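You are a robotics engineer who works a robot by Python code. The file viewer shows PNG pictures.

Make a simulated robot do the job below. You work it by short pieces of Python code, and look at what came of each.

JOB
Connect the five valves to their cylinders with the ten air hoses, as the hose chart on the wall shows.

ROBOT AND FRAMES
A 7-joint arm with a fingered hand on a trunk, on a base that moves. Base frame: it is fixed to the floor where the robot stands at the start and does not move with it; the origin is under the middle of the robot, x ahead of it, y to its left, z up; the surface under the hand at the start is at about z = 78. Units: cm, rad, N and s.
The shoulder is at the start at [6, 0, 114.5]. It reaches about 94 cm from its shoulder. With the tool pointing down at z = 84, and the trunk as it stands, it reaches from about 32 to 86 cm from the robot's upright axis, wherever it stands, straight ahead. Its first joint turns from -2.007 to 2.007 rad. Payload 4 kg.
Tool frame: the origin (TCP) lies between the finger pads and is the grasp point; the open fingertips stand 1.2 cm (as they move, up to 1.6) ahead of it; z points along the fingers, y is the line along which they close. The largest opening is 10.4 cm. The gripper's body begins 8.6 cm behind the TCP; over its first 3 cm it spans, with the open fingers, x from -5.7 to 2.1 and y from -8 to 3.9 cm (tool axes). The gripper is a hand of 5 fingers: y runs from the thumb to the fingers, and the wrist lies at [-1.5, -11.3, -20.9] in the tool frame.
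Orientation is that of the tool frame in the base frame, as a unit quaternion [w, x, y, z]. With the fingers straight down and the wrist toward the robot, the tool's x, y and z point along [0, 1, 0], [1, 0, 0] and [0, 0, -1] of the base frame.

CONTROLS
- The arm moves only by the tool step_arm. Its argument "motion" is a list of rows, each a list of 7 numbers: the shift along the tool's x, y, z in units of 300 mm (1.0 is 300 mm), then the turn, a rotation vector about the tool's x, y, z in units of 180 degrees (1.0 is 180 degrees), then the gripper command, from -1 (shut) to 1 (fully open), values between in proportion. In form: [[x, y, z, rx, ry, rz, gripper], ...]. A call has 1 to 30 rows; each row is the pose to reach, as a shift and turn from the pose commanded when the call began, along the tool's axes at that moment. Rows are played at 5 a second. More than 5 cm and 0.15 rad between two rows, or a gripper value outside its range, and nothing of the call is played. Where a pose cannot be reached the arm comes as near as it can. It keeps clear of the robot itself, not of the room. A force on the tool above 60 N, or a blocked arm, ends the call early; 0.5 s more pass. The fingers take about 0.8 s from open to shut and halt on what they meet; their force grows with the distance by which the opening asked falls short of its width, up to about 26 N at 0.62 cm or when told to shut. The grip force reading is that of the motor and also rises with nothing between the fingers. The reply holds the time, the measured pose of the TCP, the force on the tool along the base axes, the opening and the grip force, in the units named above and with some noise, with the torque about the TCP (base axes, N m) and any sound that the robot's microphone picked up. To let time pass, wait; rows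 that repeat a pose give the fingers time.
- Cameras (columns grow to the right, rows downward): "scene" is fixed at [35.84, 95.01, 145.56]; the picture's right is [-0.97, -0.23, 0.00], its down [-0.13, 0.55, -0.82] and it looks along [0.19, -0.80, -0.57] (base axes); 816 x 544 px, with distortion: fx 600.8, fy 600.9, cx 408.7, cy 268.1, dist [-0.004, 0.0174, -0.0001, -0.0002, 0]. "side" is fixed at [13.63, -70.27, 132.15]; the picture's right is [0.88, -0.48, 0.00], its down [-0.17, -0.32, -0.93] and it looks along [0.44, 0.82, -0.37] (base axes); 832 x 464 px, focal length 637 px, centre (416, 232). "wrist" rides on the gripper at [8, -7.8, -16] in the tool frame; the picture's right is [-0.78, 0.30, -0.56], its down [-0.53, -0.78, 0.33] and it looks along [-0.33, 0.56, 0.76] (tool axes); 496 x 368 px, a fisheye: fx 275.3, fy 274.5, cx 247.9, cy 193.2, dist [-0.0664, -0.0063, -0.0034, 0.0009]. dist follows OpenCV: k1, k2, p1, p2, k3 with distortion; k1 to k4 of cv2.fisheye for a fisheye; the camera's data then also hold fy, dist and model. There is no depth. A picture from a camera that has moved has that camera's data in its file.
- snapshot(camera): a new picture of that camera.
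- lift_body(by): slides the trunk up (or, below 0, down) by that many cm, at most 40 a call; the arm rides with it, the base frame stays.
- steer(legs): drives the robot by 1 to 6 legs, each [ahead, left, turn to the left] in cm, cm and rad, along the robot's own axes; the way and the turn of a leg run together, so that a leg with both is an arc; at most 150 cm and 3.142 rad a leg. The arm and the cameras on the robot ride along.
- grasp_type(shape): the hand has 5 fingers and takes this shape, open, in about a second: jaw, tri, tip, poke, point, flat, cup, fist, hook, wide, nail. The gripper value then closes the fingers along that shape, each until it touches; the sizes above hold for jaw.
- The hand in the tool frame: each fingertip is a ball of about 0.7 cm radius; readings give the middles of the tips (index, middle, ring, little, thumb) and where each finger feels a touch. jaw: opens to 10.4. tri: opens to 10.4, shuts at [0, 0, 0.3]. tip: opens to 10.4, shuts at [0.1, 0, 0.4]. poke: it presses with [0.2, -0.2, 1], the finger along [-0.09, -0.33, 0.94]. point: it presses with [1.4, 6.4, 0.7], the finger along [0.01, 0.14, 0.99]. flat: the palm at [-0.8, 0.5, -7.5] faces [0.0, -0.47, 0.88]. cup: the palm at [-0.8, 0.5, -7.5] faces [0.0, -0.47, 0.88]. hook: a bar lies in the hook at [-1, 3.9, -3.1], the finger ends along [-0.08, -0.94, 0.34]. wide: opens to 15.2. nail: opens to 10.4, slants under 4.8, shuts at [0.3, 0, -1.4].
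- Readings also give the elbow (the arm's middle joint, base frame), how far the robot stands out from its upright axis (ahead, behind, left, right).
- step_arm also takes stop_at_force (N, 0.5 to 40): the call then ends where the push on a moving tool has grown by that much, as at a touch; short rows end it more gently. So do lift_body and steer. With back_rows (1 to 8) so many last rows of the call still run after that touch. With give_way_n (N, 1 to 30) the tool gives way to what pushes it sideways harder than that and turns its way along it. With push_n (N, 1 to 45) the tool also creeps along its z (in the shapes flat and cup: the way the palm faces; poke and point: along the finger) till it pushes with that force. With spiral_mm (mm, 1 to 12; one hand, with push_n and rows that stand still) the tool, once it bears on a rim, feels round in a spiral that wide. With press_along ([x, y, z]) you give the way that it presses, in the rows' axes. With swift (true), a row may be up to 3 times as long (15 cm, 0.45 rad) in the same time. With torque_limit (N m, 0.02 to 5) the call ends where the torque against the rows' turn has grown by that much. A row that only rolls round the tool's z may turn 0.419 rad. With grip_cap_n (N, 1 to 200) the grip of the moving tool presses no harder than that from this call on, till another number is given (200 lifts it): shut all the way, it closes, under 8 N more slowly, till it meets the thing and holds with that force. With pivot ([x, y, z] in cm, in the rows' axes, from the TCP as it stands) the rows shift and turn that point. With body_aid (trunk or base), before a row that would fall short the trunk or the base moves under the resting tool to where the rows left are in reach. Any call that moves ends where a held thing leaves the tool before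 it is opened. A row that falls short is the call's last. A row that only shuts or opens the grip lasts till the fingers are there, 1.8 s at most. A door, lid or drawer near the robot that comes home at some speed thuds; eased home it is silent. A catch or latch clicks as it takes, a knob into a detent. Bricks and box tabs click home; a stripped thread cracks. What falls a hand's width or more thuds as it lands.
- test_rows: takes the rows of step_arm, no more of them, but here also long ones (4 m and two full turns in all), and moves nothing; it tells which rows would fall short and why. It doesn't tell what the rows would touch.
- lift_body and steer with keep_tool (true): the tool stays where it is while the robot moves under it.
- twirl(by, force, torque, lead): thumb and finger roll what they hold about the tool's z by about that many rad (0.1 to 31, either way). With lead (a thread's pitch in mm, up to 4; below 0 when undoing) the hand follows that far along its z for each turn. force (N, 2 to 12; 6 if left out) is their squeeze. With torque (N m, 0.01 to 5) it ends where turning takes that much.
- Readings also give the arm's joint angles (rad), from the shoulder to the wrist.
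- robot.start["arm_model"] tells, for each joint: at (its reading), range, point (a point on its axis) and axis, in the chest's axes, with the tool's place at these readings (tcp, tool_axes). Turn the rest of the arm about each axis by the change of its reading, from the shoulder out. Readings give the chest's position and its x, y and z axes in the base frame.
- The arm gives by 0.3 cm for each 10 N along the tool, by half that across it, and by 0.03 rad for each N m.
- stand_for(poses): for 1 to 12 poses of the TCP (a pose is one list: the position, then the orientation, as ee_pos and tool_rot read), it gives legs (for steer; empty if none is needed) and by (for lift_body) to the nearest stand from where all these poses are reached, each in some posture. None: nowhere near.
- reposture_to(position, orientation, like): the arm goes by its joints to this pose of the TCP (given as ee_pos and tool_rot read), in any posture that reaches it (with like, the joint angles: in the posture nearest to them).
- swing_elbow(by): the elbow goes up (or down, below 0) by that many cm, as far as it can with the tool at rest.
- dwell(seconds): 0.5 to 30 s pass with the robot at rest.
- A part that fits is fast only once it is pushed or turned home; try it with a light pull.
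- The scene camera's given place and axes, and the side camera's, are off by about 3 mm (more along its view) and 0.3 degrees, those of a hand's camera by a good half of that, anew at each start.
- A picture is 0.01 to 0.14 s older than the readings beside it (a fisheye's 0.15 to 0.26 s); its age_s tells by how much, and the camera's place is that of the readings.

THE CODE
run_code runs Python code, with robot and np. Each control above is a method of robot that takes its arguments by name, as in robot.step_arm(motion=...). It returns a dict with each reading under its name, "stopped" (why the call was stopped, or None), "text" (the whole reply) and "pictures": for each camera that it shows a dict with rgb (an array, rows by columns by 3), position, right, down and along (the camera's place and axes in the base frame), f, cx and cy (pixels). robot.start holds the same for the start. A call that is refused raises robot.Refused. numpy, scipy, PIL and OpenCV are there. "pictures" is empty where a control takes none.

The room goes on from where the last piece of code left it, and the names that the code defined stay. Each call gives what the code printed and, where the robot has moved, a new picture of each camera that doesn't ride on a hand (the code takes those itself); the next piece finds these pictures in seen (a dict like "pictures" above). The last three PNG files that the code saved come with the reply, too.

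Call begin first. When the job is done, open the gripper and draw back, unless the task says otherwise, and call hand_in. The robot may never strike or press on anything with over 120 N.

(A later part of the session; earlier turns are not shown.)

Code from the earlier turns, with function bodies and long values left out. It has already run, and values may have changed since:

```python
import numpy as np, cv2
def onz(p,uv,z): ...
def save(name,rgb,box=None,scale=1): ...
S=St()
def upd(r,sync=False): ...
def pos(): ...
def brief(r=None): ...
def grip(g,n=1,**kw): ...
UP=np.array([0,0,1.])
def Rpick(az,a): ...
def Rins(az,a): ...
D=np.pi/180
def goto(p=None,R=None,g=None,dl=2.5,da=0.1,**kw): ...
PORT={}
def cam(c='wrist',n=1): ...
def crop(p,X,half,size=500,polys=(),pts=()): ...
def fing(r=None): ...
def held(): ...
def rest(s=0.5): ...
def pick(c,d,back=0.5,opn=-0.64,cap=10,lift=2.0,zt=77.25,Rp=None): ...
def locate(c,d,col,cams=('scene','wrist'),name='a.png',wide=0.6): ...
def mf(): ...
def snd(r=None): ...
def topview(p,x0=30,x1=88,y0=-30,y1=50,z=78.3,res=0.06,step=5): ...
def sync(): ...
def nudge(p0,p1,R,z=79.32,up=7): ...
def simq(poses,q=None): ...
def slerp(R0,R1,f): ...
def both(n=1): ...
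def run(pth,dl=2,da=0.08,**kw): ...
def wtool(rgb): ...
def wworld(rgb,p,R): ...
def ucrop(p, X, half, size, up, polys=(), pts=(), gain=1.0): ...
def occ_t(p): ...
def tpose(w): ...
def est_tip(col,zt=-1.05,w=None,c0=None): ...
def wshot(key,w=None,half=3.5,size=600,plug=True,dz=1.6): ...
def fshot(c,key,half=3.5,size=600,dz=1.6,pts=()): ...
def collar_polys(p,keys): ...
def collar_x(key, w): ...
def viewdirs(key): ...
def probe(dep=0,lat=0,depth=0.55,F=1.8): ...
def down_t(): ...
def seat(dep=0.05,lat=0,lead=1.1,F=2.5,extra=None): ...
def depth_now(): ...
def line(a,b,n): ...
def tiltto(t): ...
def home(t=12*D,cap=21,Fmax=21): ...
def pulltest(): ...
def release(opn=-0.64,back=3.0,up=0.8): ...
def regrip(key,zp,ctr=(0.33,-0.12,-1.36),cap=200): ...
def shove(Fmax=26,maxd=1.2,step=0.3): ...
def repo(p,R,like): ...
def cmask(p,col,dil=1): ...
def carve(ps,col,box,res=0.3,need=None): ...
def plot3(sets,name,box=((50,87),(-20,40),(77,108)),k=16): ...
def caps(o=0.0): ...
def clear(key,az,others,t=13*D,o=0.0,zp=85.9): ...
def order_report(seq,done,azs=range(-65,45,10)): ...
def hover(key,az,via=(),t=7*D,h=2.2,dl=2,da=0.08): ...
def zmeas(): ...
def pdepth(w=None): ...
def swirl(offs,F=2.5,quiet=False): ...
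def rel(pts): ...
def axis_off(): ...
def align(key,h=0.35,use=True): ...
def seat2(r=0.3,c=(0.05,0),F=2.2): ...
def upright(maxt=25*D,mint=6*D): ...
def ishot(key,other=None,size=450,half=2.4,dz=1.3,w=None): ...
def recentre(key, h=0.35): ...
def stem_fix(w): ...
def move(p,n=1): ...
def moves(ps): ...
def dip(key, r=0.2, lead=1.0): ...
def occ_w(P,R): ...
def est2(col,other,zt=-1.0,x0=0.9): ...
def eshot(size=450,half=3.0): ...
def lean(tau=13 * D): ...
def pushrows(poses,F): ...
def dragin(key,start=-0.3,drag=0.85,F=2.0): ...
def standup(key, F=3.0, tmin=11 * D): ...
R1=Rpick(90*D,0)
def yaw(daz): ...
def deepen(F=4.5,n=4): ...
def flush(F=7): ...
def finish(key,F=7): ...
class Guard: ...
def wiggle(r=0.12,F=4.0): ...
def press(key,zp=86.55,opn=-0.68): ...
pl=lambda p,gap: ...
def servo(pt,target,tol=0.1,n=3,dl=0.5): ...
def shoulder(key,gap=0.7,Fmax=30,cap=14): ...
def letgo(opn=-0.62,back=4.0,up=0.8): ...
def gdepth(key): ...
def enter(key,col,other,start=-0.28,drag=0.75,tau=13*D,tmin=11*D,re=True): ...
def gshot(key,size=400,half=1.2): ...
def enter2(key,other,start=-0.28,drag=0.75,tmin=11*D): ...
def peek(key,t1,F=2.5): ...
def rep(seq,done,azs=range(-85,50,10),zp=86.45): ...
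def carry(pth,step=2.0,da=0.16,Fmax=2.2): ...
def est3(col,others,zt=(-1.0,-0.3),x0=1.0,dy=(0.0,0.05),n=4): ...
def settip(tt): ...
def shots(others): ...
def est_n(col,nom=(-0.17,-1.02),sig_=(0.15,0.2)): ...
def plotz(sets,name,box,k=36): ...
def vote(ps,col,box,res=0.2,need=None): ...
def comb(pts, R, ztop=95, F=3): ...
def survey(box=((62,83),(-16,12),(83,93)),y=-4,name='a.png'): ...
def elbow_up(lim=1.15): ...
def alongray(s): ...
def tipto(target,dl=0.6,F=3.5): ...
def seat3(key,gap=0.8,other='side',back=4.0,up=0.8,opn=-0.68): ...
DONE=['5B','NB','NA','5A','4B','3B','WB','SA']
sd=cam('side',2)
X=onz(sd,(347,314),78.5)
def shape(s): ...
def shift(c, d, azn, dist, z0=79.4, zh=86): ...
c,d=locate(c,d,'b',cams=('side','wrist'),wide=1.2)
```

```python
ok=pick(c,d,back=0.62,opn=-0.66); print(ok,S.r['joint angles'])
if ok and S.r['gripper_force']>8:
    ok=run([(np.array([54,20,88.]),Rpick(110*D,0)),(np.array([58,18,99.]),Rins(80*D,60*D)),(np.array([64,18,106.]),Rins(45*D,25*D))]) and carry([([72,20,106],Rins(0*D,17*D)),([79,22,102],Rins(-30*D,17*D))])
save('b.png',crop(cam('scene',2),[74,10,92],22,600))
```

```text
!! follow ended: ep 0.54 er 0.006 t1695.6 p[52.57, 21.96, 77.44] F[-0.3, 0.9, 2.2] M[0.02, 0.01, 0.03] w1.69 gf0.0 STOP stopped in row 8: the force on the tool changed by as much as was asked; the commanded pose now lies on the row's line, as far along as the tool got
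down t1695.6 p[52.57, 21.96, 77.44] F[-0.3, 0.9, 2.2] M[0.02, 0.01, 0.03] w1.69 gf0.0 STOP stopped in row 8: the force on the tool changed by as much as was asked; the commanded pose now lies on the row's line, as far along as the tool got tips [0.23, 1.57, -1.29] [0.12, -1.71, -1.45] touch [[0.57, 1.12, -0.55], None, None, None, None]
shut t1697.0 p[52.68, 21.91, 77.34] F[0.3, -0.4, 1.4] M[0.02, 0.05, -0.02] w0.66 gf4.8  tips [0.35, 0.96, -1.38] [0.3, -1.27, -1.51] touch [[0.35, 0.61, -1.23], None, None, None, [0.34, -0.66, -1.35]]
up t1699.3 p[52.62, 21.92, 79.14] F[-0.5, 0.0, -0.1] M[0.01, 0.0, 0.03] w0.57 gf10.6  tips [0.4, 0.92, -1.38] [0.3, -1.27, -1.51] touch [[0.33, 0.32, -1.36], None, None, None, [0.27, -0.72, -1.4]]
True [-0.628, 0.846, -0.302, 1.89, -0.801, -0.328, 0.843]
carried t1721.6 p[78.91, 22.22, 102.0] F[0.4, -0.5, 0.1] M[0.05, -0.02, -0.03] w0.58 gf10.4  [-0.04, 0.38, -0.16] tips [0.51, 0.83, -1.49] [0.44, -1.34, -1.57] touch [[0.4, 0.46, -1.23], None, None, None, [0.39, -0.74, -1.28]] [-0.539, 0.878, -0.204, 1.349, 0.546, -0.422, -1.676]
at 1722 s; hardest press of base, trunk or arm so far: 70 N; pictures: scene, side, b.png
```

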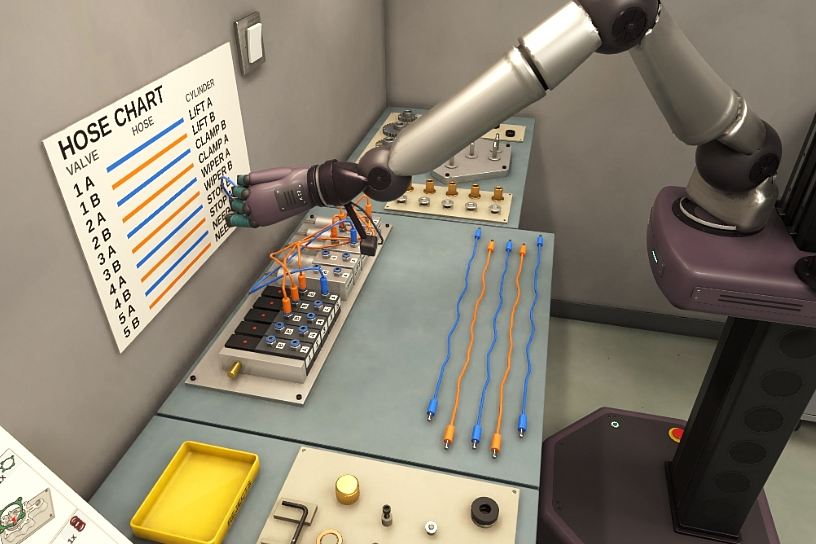

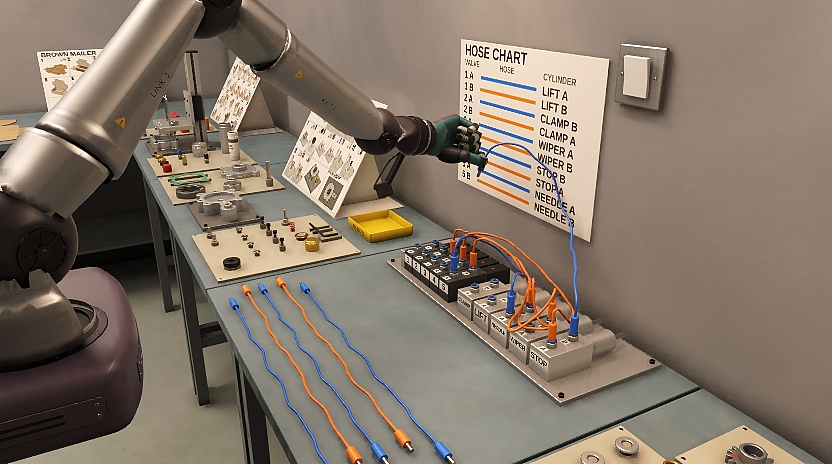

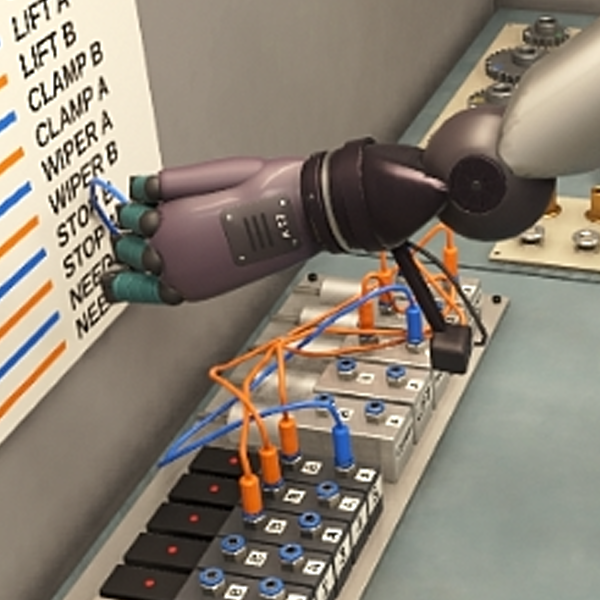

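```python
Ra=Rins(-44*D,17*D)
ok=hover('4A',-44*D,via=[(np.array([78,24,98.]),Ra),(np.array([71,22,96.]),Ra)],t=16*D,h=2.0,dl=1.5); elbow_up(1.35)
est_n('b'); a=shots(['side']); lean(13*D); est_n('b'); save('a.png',np.vstack([a,shots(['side'])])); save('b.png',wshot('4A',S.w,half=7,size=500,dz=2))
```

```text
hover t1727.3 p[70.1, 19.58, 88.94] F[0.0, 0.0, 0.2] M[-0.01, 0.03, 0.03] w0.49 gf9.1  tips [0.38, 0.78, -1.4] [0.54, -1.28, -1.56] touch [[0.41, 0.41, -1.22], None, None, None, [0.41, -0.67, -1.35]] [-0.819, 1.087, -0.396, 1.543, 0.934, -0.737, -1.597]
elbow [27.2, 22.85, 124.47] [-0.819, 1.087, -0.396, 1.543, 0.934, -0.737, -1.597]
tip_t [ 3.779  0.141 -1.015] d_t [0.991 0.131 0.039] q 0.15
stem fix 0.01 (score 144) tip_t [ 3.781  0.131 -1.009]
est_n tip [ 3.836  0.025 -1.206] miss 0.27
t 11.9 lean [-0.161  0.159 -0.974] camera low at home 79.9
tip_t [ 3.729  0.167 -1.015] d_t [0.993 0.121 0.01 ] q 0.14
stem fix 0.04 (score 139) tip_t [ 3.734  0.124 -0.991]
est_n tip [ 3.793  0.014 -1.196] miss 0.25
at 1729 s; hardest press of base, trunk or arm so far: 70 N; pictures: scene, side, a.png, b.png
```

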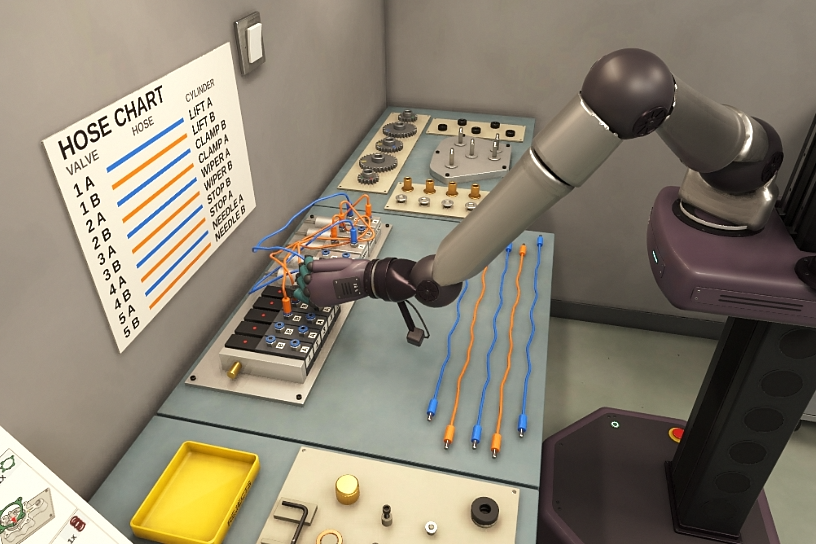

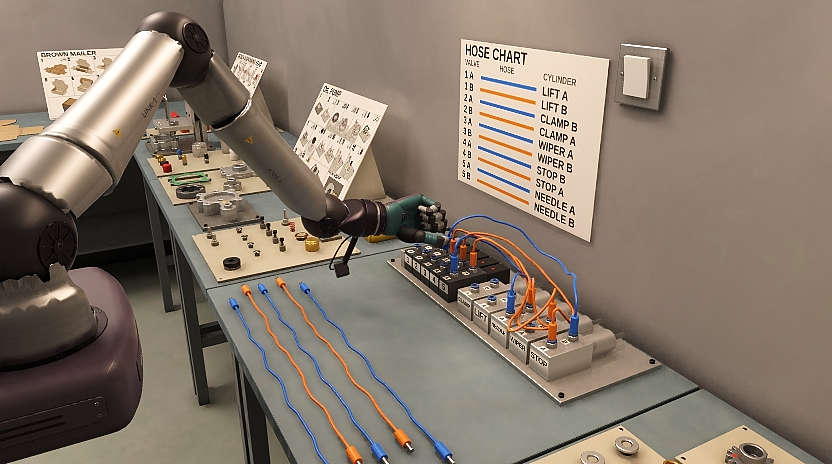

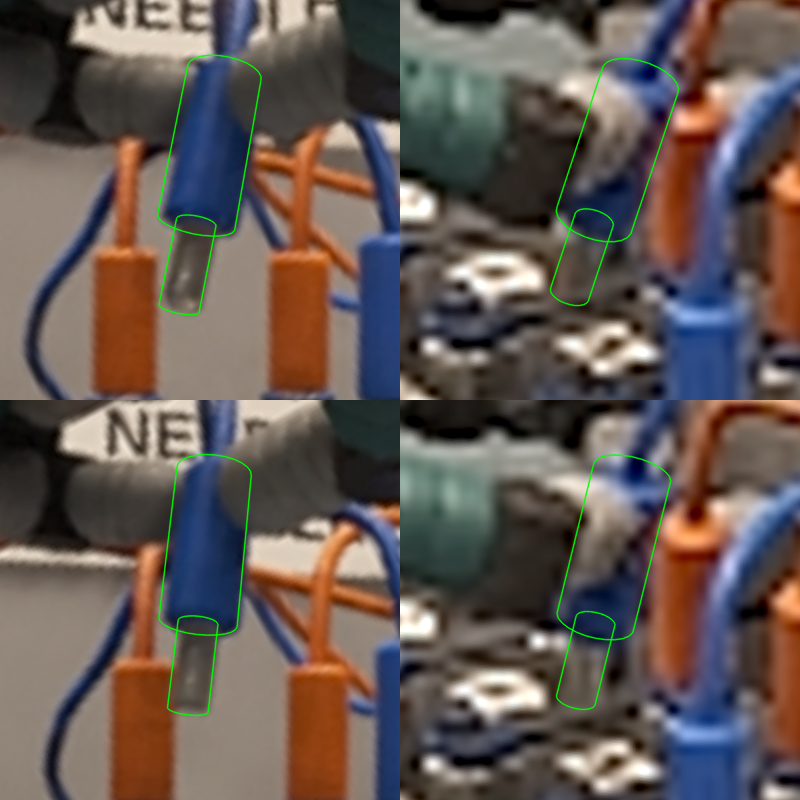

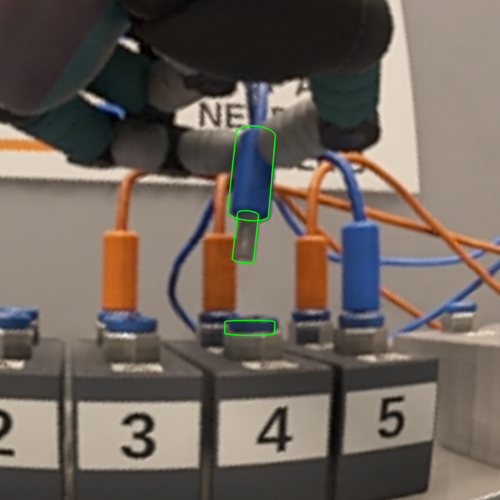

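```python
dp=enter2('4A','side',start=-0.28,drag=0.65)
```

```text
dragged: depth 0.30 [0.02, 0.69, 2.65]
stood up by [-0.934  0.659] depth 0.40 [1.7, 0.32, 3.28]
off axis [ 0.045 -0.079]
wiggled [0.88, 0.43, 2.57] z 86.98
depth 0.64 tips [0.45, 0.78, -1.4] [0.39, -1.29, -1.54] touch [[0.54, 0.45, -1.14], None, None, None, [0.34, -0.67, -1.31]] [-0.852, 1.171, -0.41, 1.51, 0.963, -0.796, -1.653]
at 1745 s; hardest press of base, trunk or arm so far: 70 N; pictures: scene, side, a.png
```

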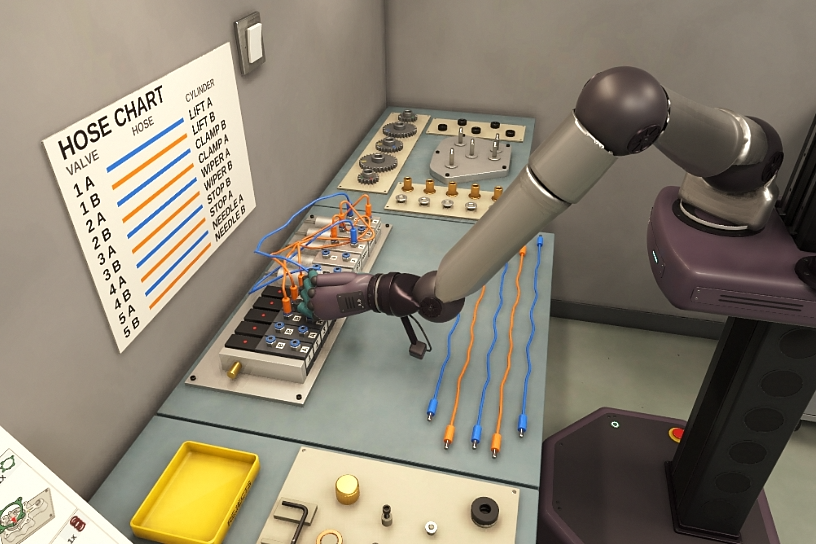

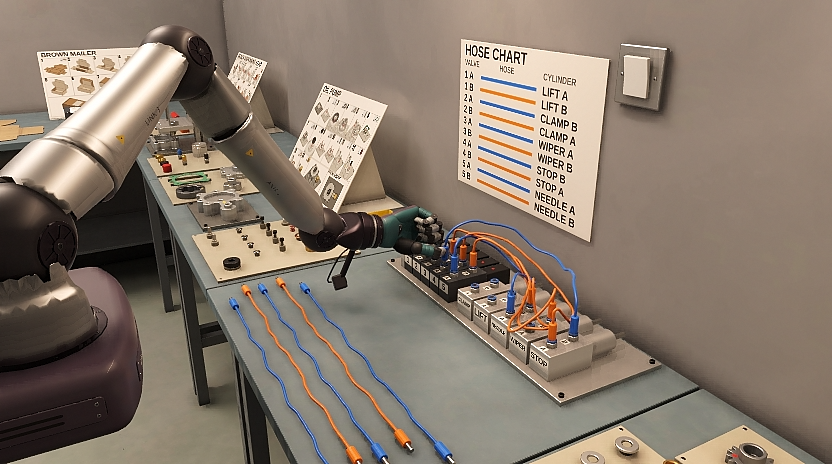

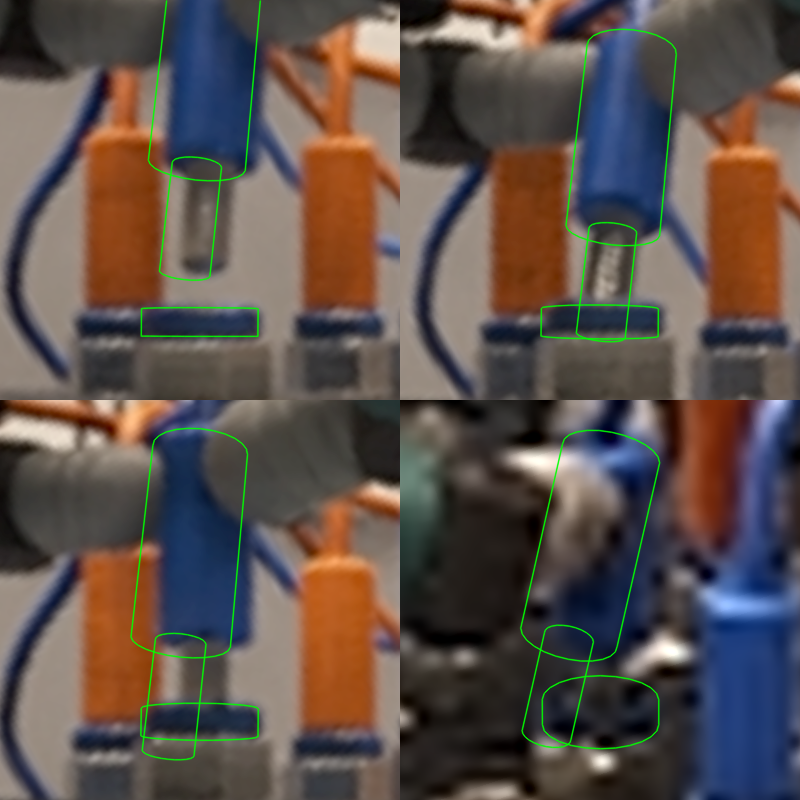

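```python
sn=seat3('4A',gap=0.72,other='side')
if sn:
    goto(S.p-3*S.z+[0,0,4]); run([(np.array([57,18,102.]),Rins(-20*D,35*D))]); rest(); w=cam(n=2)
    run([(np.array([55,2,104.]),Rins(40*D,65*D)),(np.array([52,-6,100.]),Rpick(60*D,0))]); rest(); 
    save('b.png',np.hstack([crop(cam('scene',2),[72,8,86],20,600),ucrop(w,[71,12,85],16,600,UP)[0]]))
```

```text
left [-0.065  0.008  0.075]
t1752.0 p[69.94, 19.98, 88.05] F[0.2, 0.7, 0.6] M[-0.04, 0.01, 0.01] w0.00 gf6.5  [-0.09, 0.54, 0.15] tips [0.41, 0.69, -1.39] [0.26, -0.77, -1.45] touch [[0.85, 0.44, -1.23], None, None, None, [1.01, -0.49, -1.25]]
 push 0.11 [-0.54, 0.19, 3.55] [] w 0.0
 push 0.14 [-1.23, -0.21, 8.05] [] w 0.0
 push 0.25 [-1.71, -0.06, 9.27] [] w 0.0
 push 0.23 [-2.05, 0.29, 14.32] [] w 0.0
 push 0.36 [-1.17, 0.04, 17.15] [] w 0.0
 push 0.31 [-2.26, 0.44, 19.52] [] w 0.0
 push 0.75 [-1.36, 0.76, 15.06] ['heard: snap'] w 0.0
tips [0.36, 0.65, -1.47] [0.05, -0.66, -1.64] touch [[0.69, 0.5, -1.41], None, None, None, [0.72, -0.54, -1.5]]
SNAP
released t1766.0 p[67.03, 22.61, 88.29] F[0.5, -0.2, 0.2] M[0.0, -0.01, -0.02] w1.92 gf0.0
at 1782 s; hardest press of base, trunk or arm so far: 70 N; pictures: scene, side, a.png, b.png
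```

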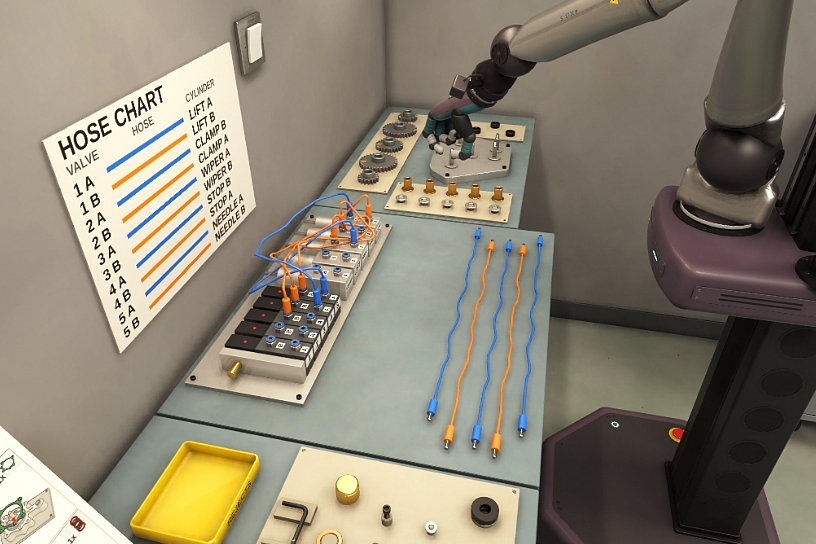

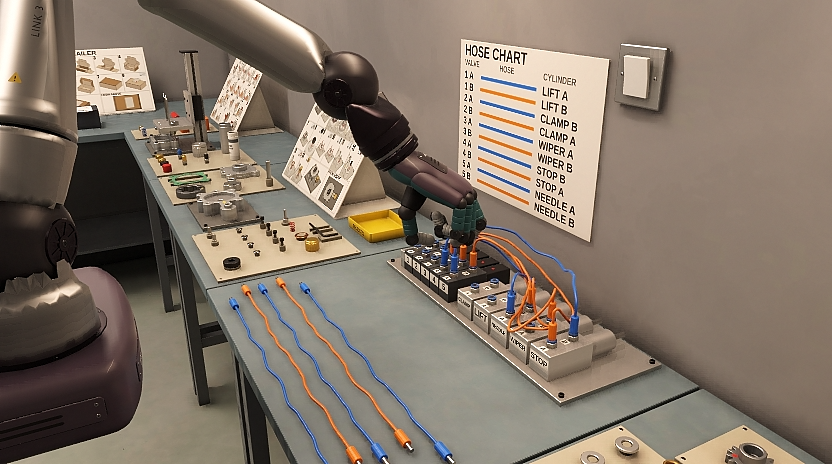

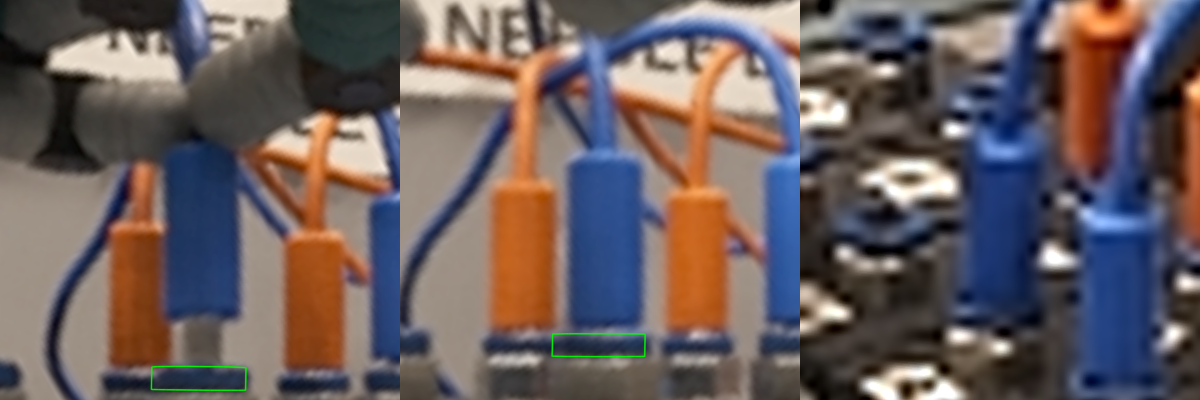

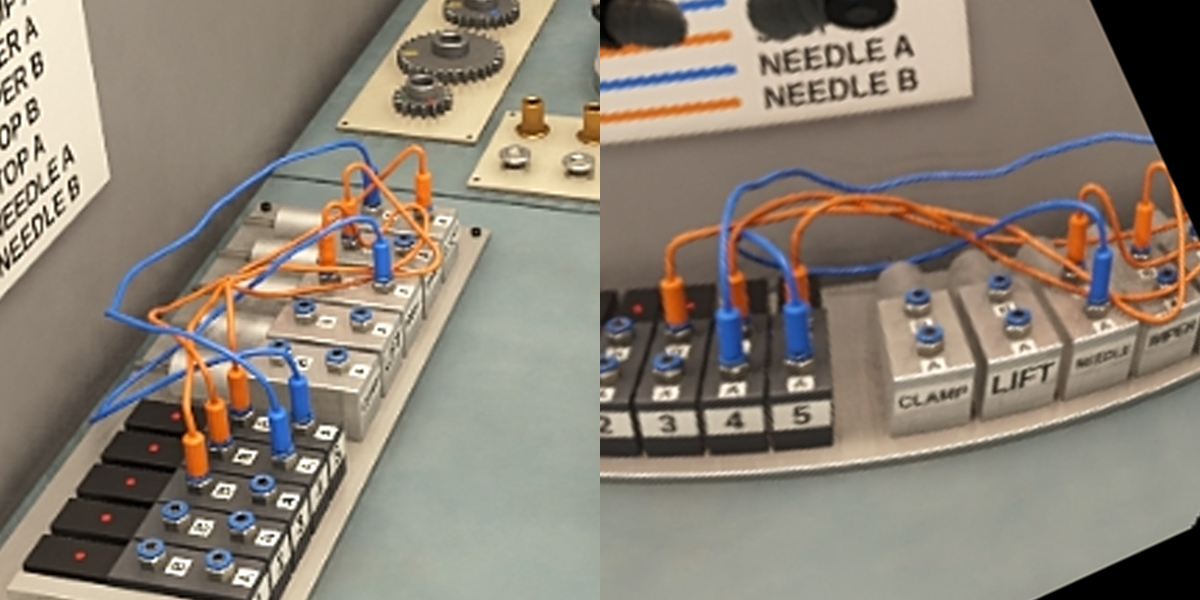

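```python
R3=Rpick(-90*D,0); shape('nail')
pre=[(np.array([47,-12,95.]),Rpick(-10*D,0)),(np.array([46,-15,91.]),Rpick(-60*D,0)),(np.array([46.4,-16,85.]),R3)]
ok=run(pre); elbow_up()
c,d=locate(np.array([46.4,-16.4,78.5]),np.array([0,-1.,0]),'b',cams=('scene','wrist'),name=None)
ok=ok and pick(c,d,back=0.7,opn=-0.66); print(ok,S.r['joint angles'])
Rt=Rins(-3*D,17*D)
if ok and S.r['gripper_force']>8:
    ok=run([(np.array([47,-14,87.]),R3),(np.array([51,-10,93.]),slerp(R3,Rt,0.4)),(np.array([58,-7,95.]),slerp(R3,Rt,0.8)),(np.array([64,-5,95.]),Rt),(np.array([70,-4.4,95.]),Rt)],dl=1.5); rest(); print(ok,brief(),mf(),fing(),S.r['joint angles'])
    est_n('b'); save('a.png',shots(['scene','side']))
    save('b.png',np.hstack([crop(cam('scene',2),[68,0,86],16,550),wshot('WA',S.w,half=8,size=550,dz=3)]))
```

```text
REFUSED would fall short: row 1, 2, 3 (row 1: joint 7 at its end (1 is at the shoulder); short by 6.2 cm and 0.82 rad; another posture of the arm reaches the last pose; with body_aid the robot looks for a place from which the rows are in reach)
fingertips at the last pose, as now bent (base frame): [[44.7, -16.4, 86.3], [46.7, -15.2, 89.8], [47.1, -13.6, 90.6], [47.2, -12.4, 91.2], [48.1, -16.2, 86.5]]
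elbow [15.85, 14.8, 138.15] [-0.979, 0.534, -1.278, 2.009, -2.456, -0.408, 3.012]
plug [ 46.309 -15.55   78.67 ] [-0.034 -0.999  0.003] az -92 q 0.27
False [-0.979, 0.534, -1.278, 2.009, -2.456, -0.408, 3.012]
at 1784 s; hardest press of base, trunk or arm so far: 70 N; pictures: scene, side
```

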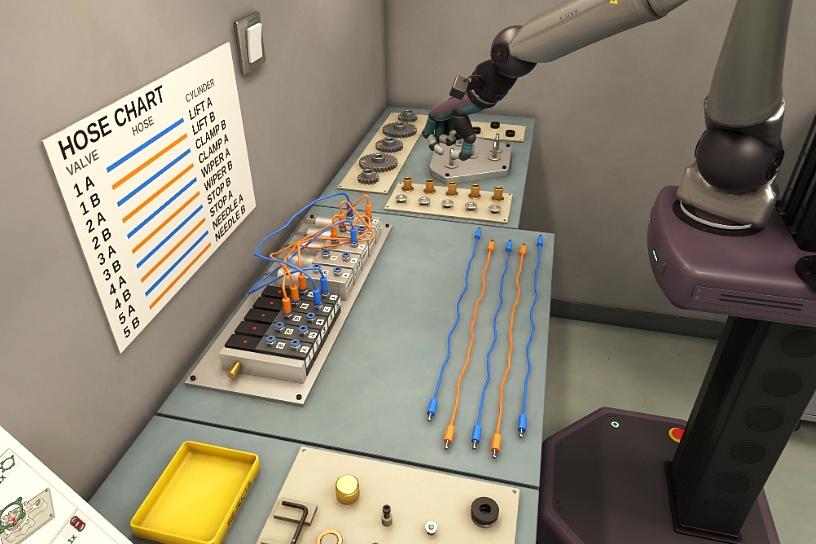

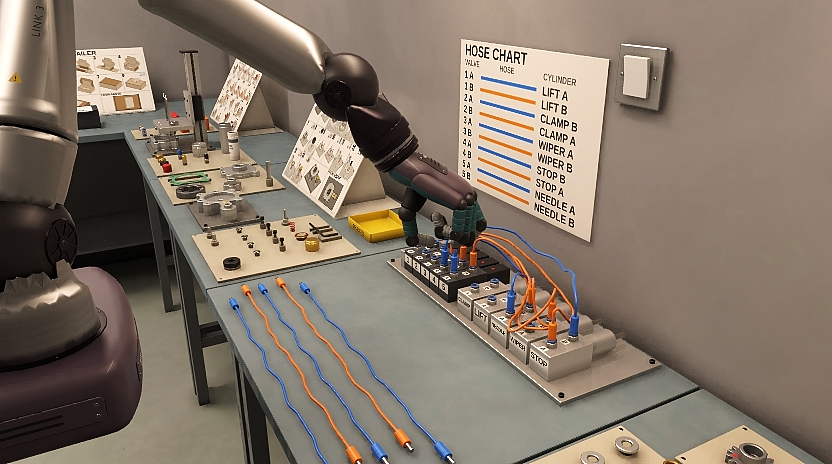

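```python
def neutral(y=0):
    run([(np.array([53,S.p[1],108.]),S.R)]) if S.p[2]<106 else None
    repo([53,y,107],Rpick(90*D,0),[-y*0.03,0.2,0.0,1.9,0.0,0.45,y*0.03])
neutral(-6)
ok=run([(np.array([50,-10,99.]),Rpick(50*D,0))]+pre); elbow_up()
c,d=locate(np.array([46.4,-16.4,78.5]),np.array([0,-1.,0]),'b',cams=('scene','wrist'),name=None)
ok=ok and pick(c,d,back=0.7,opn=-0.66); print(ok,S.r['joint angles'])
Rt=Rins(-3*D,17*D)
if ok and S.r['gripper_force']>8:
    ok=run([(np.array([47,-14,87.]),R3),(np.array([51,-10,93.]),slerp(R3,Rt,0.4)),(np.array([58,-7,95.]),slerp(R3,Rt,0.8)),(np.array([64,-5,95.]),Rt),(np.array([70,-4.4,95.]),Rt)],dl=1.5); rest(); print(ok,brief(),mf(),fing(),S.r['joint angles'])
    est_n('b'); save('a.png',shots(['scene','side']))
    save('b.png',np.hstack([crop(cam('scene',2),[68,0,86],16,550),wshot('WA',S.w,half=8,size=550,dz=3)]))
```

```text
reposture t1791.0 p[53.01, -6.12, 107.05] F[0.0, 0.3, -0.2] M[-0.02, 0.03, 0.0] w1.92 gf0.0  [0.314, 0.134, 0.117, 1.874, 0.213, 0.508, -0.356] [10.68, -1.54, 142.86]
elbow [34.68, 0.55, 127.98] [-0.01, 0.969, -0.452, 1.398, 0.148, 1.452, 2.698]
plug [ 46.412 -16.371  78.514] [-0.002 -1.     0.004] az -90 q 0.09
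!! follow ended: ep 0.47 er 0.003 t1806.0 p[46.29, -15.18, 77.34] F[0.0, 0.3, 1.6] M[0.0, 0.01, 0.0] w1.89 gf0.0 STOP stopped in row 8: the force on the tool changed by as much as was asked; the commanded pose now lies on the row's line, as far along as the tool got
down t1806.0 p[46.29, -15.18, 77.34] F[0.0, 0.3, 1.6] M[0.0, 0.01, 0.0] w1.89 gf0.0 STOP stopped in row 8: the force on the tool changed by as much as was asked; the commanded pose now lies on the row's line, as far along as the tool got tips [0.22, 1.64, -1.38] [0.21, -1.75, -1.52] touch [[0.63, 1.18, -0.75], None, None, None, None]
shut t1807.6 p[46.28, -15.18, 77.37] F[0.3, 0.4, 0.6] M[0.01, -0.01, 0.01] w0.71 gf5.0  tips [0.38, 0.9, -1.37] [0.2, -1.34, -1.55] touch [[0.41, 0.54, -1.24], None, None, None, [0.32, -0.67, -1.46]]
up t1809.5 p[46.34, -15.32, 79.27] F[-0.8, 0.1, -0.1] M[0.01, -0.03, 0.01] w0.56 gf10.2  tips [0.45, 0.89, -1.32] [0.24, -1.16, -1.5] touch [[0.48, 0.5, -1.21], None, None, None, [0.31, -0.68, -1.4]]
True [-0.009, 1.08, -0.435, 1.379, 0.192, 1.368, 2.714]
True t1818.4 p[70.01, -4.77, 95.07] F[0.3, 0.2, 0.9] M[0.01, 0.02, 0.02] w0.55 gf10.1  [0.03, -0.3, -0.12] tips [0.39, 0.81, -1.41] [0.37, -1.25, -1.51] touch [[0.2, 0.46, -1.17], None, None, None, [0.33, -0.71, -1.38]] [0.333, 0.846, 0.002, 1.686, 1.97, 1.03, 2.327]
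tip_t [ 3.751 -0.29  -1.013] d_t [ 0.999 -0.01   0.031] q 0.14
stem fix -0.01 (score 144) tip_t [ 3.752 -0.279 -1.019]
est_n tip [ 3.733 -0.245 -0.952] miss 0.10
at 1818 s; hardest press of base, trunk or arm so far: 70 N; pictures: scene, side, a.png, b.png
```

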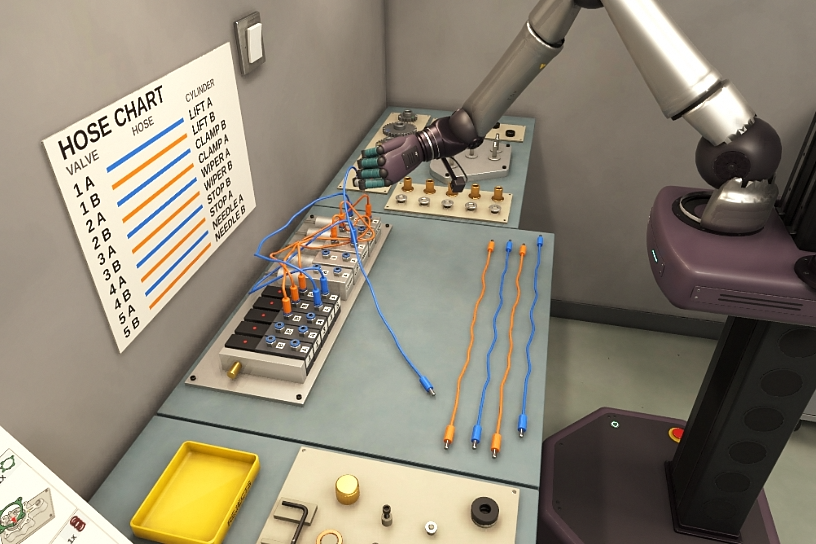

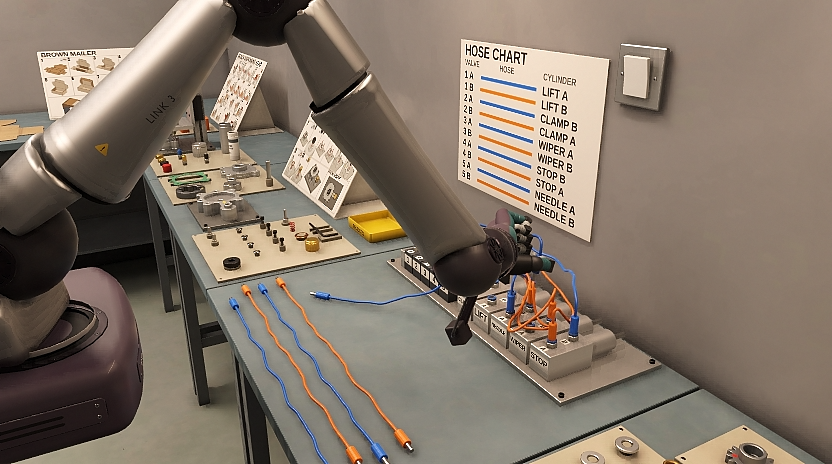

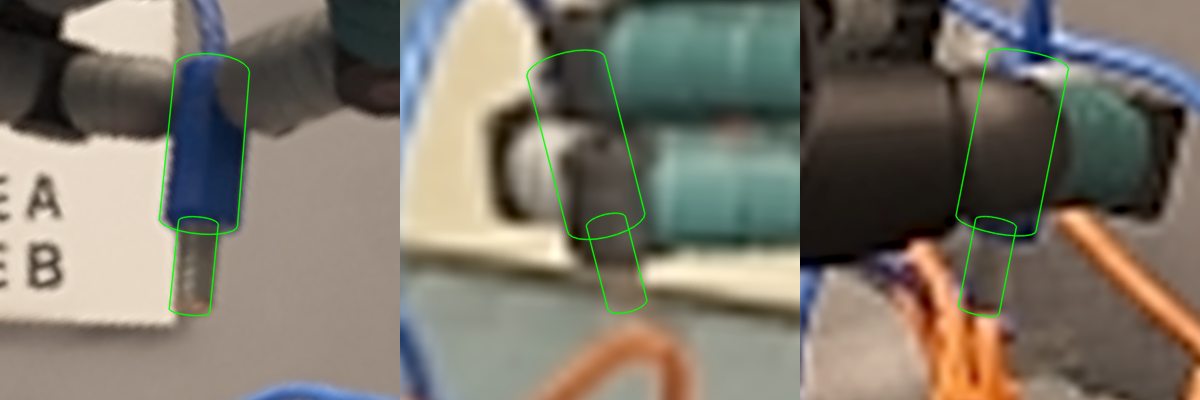

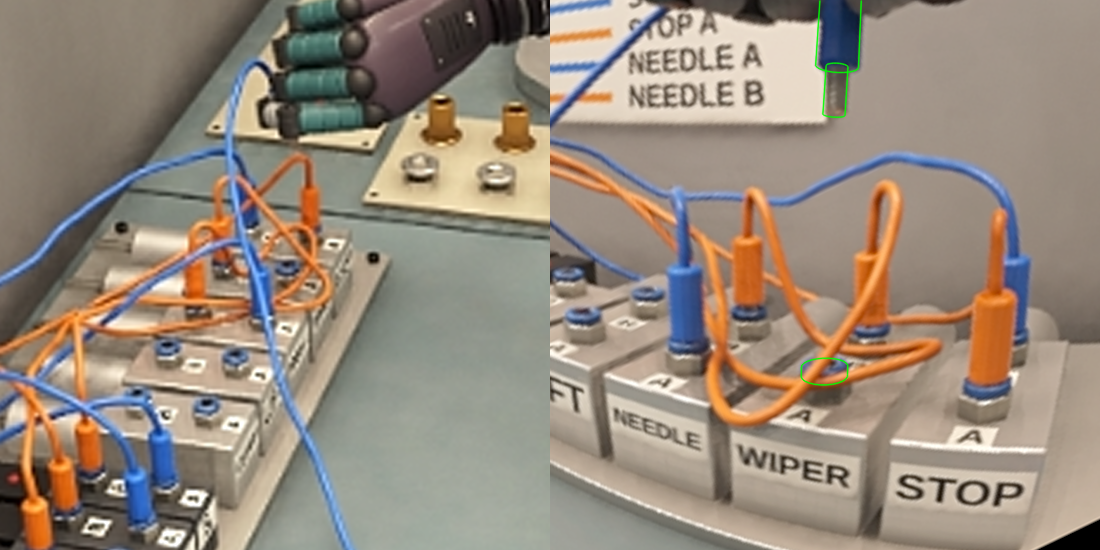

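```python
def axis_free(key,cols='ob',r=1.0,top=6):
    P=PORT[key]; ps=[cam('scene',3),cam('side',3),cam(n=2)]
    for col in cols:
        g=vote(ps,col,((P[0]-r,P[0]+r+.01),(P[1]-r,P[1]+r+.01),(P[2]+0.5,P[2]+top)),res=0.15)
        if len(g):
            dd=np.hypot(*(g[:,:2]-P[:2]).T); i=np.argmin(dd); print(col,len(g),'nearest',g[i]-P)
        else: print(col,'none')
axis_free('WA')
lean(13*D); P=PORT['WA']; tipto(P+[-0.25,0,3.2]); ims=[wshot('WA',half=5,size=450,dz=2.0)]; tipto(P+[-0.25,0,1.0]); est_n('b',nom=(-0.24,-0.97)); ims.append(wshot('WA',S.w,half=5,size=450,dz=2.0)); ims.append(fshot('scene','WA',5,450,2.0)); save('a.png',np.hstack(ims)); print(fing())
```

```text
o 285 nearest [-0.1  -0.4   1.25]
b none
t 15.8 lean [-0.221  0.009 -0.975] camera low at home 80.4
tip at [68.6   -4.223 87.418] [0.15, 0.13, 0.27] 0.55
tip at [68.246 -4.357 85.09 ] [0.15, -0.02, 0.18] 0.55
tip_t [ 3.723 -0.285 -0.967] d_t [0.998 0.012 0.067] q 0.21
stem fix 0.10 (score 144) tip_t [ 3.72  -0.396 -0.911]
est_n tip [ 3.704 -0.368 -0.856] miss 0.17
tips [0.44, 0.82, -1.35] [0.31, -1.21, -1.58] touch [[0.21, 0.42, -1.22], None, None, None, [0.29, -0.74, -1.33]]
at 1828 s; hardest press of base, trunk or arm so far: 70 N; pictures: scene, side, a.png
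```

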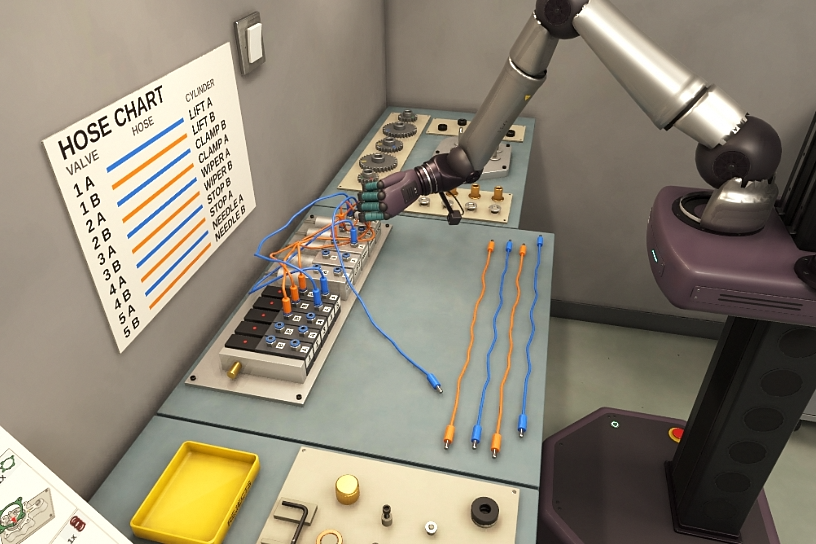

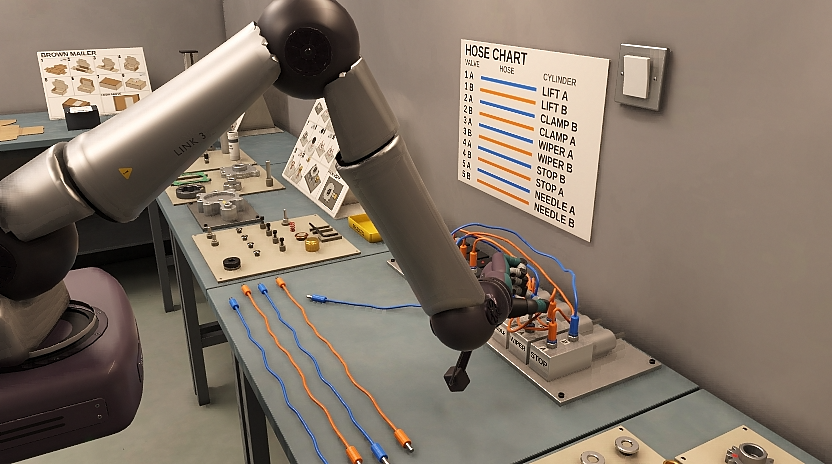

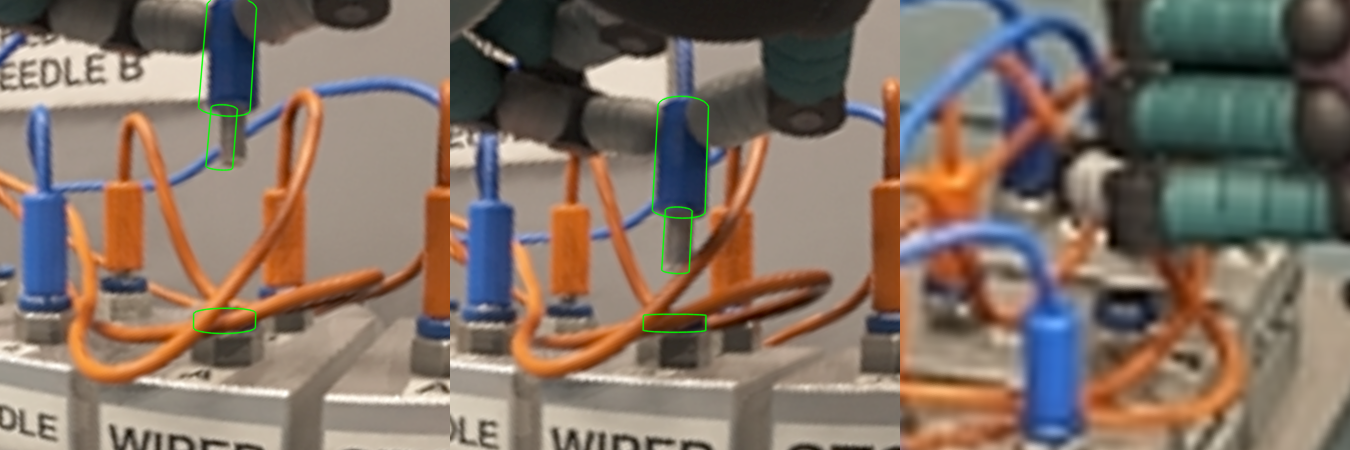

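```python
alongray(-0.1); dp=enter2('WA','scene',start=-0.3,drag=0.7,tmin=13*D)
```

```text
tip [ 3.729 -0.412 -0.943]
dragged: depth 0.26 [-0.7, -0.29, 1.25]
stood up by [-1.091 -0.067] depth 0.40 [0.16, 0.75, 2.87]
off axis [0.002 0.011]
wiggled [0.24, 0.9, 3.37] z 86.98
depth 0.59 tips [0.37, 0.78, -1.27] [0.21, -1.2, -1.51] touch [[0.25, 0.36, -1.23], None, None, None, [0.12, -0.73, -1.36]] [0.36, 1.077, 0.044, 1.628, 2.075, 1.136, 2.093]
at 1846 s; hardest press of base, trunk or arm so far: 70 N; pictures: scene, side, a.png
```

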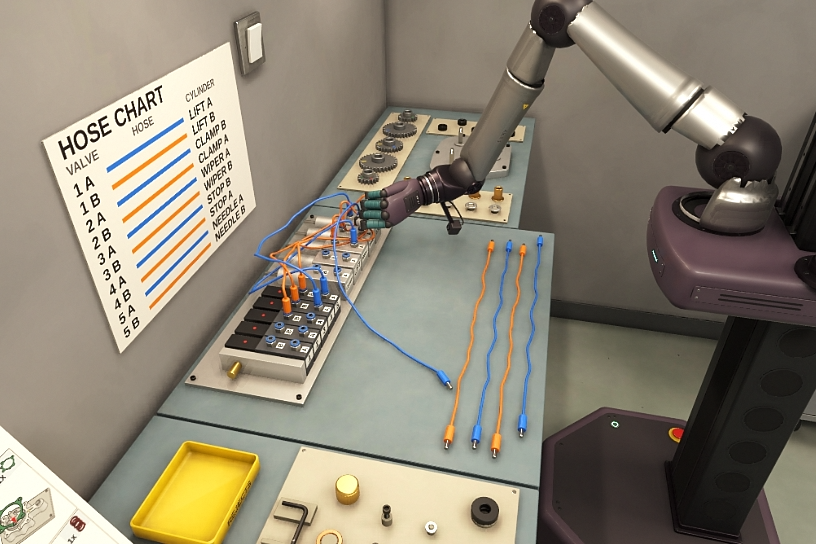

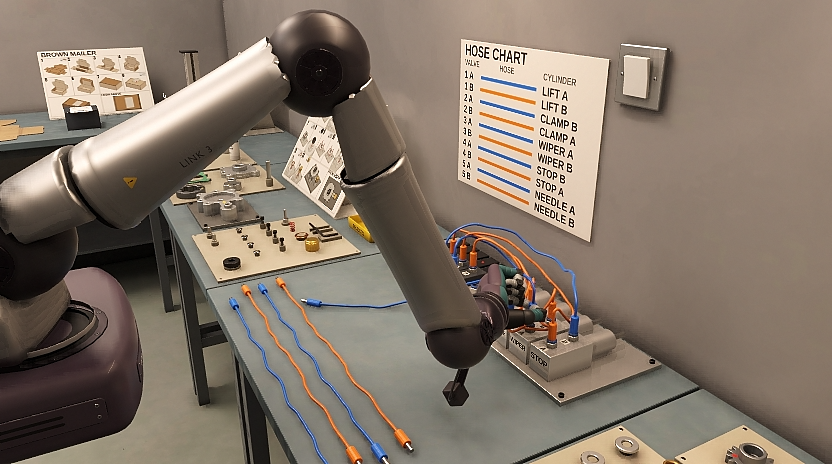

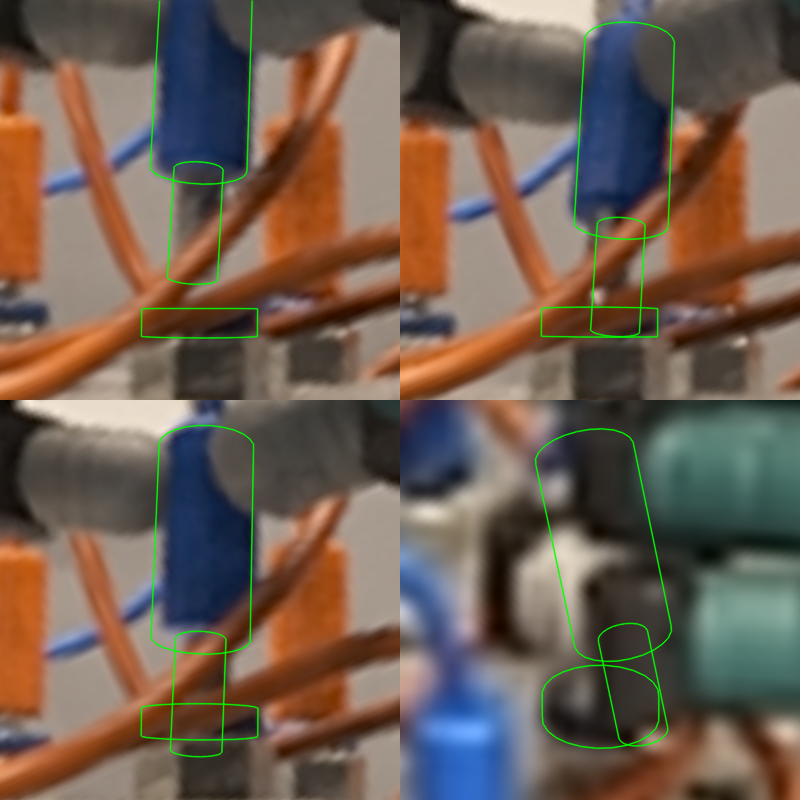

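```python
sn=seat3('WA',gap=0.9,other='side',opn=-0.7)
```

```text
left [ 0.034  0.001 -0.009]
t1853.0 p[70.25, -4.11, 88.45] F[0.2, 1.2, 1.5] M[-0.03, 0.03, 0.01] w0.00 gf5.9  [-0.24, -0.08, 1.13] tips [0.4, 0.27, -1.34] [0.34, -1.05, -1.56] touch [[0.94, 0.11, -1.18], None, None, None, None]
 push 0.24 [0.48, -0.39, 4.0] [] w 0.0
 push 0.27 [0.14, 0.18, 6.83] [] w 0.0
 push 0.35 [-0.32, 0.62, 9.37] [] w 0.0
 push 0.51 [-0.71, 0.48, 10.13] [] w 0.0
 push 0.87 [-0.51, 0.26, 9.15] ['heard: snap'] w 0.0
tips [0.4, 0.41, -1.4] [0.28, -1.04, -1.51] touch [[0.84, 0.18, -1.17], None, None, None, [0.88, -0.67, -1.16]]
SNAP
released t1865.3 p[66.33, -3.96, 88.75] F[-0.4, 0.6, 0.1] M[0.05, 0.0, 0.03] w1.76 gf0.1
at 1865 s; hardest press of base, trunk or arm so far: 70 N; pictures: scene, side, a.png
```

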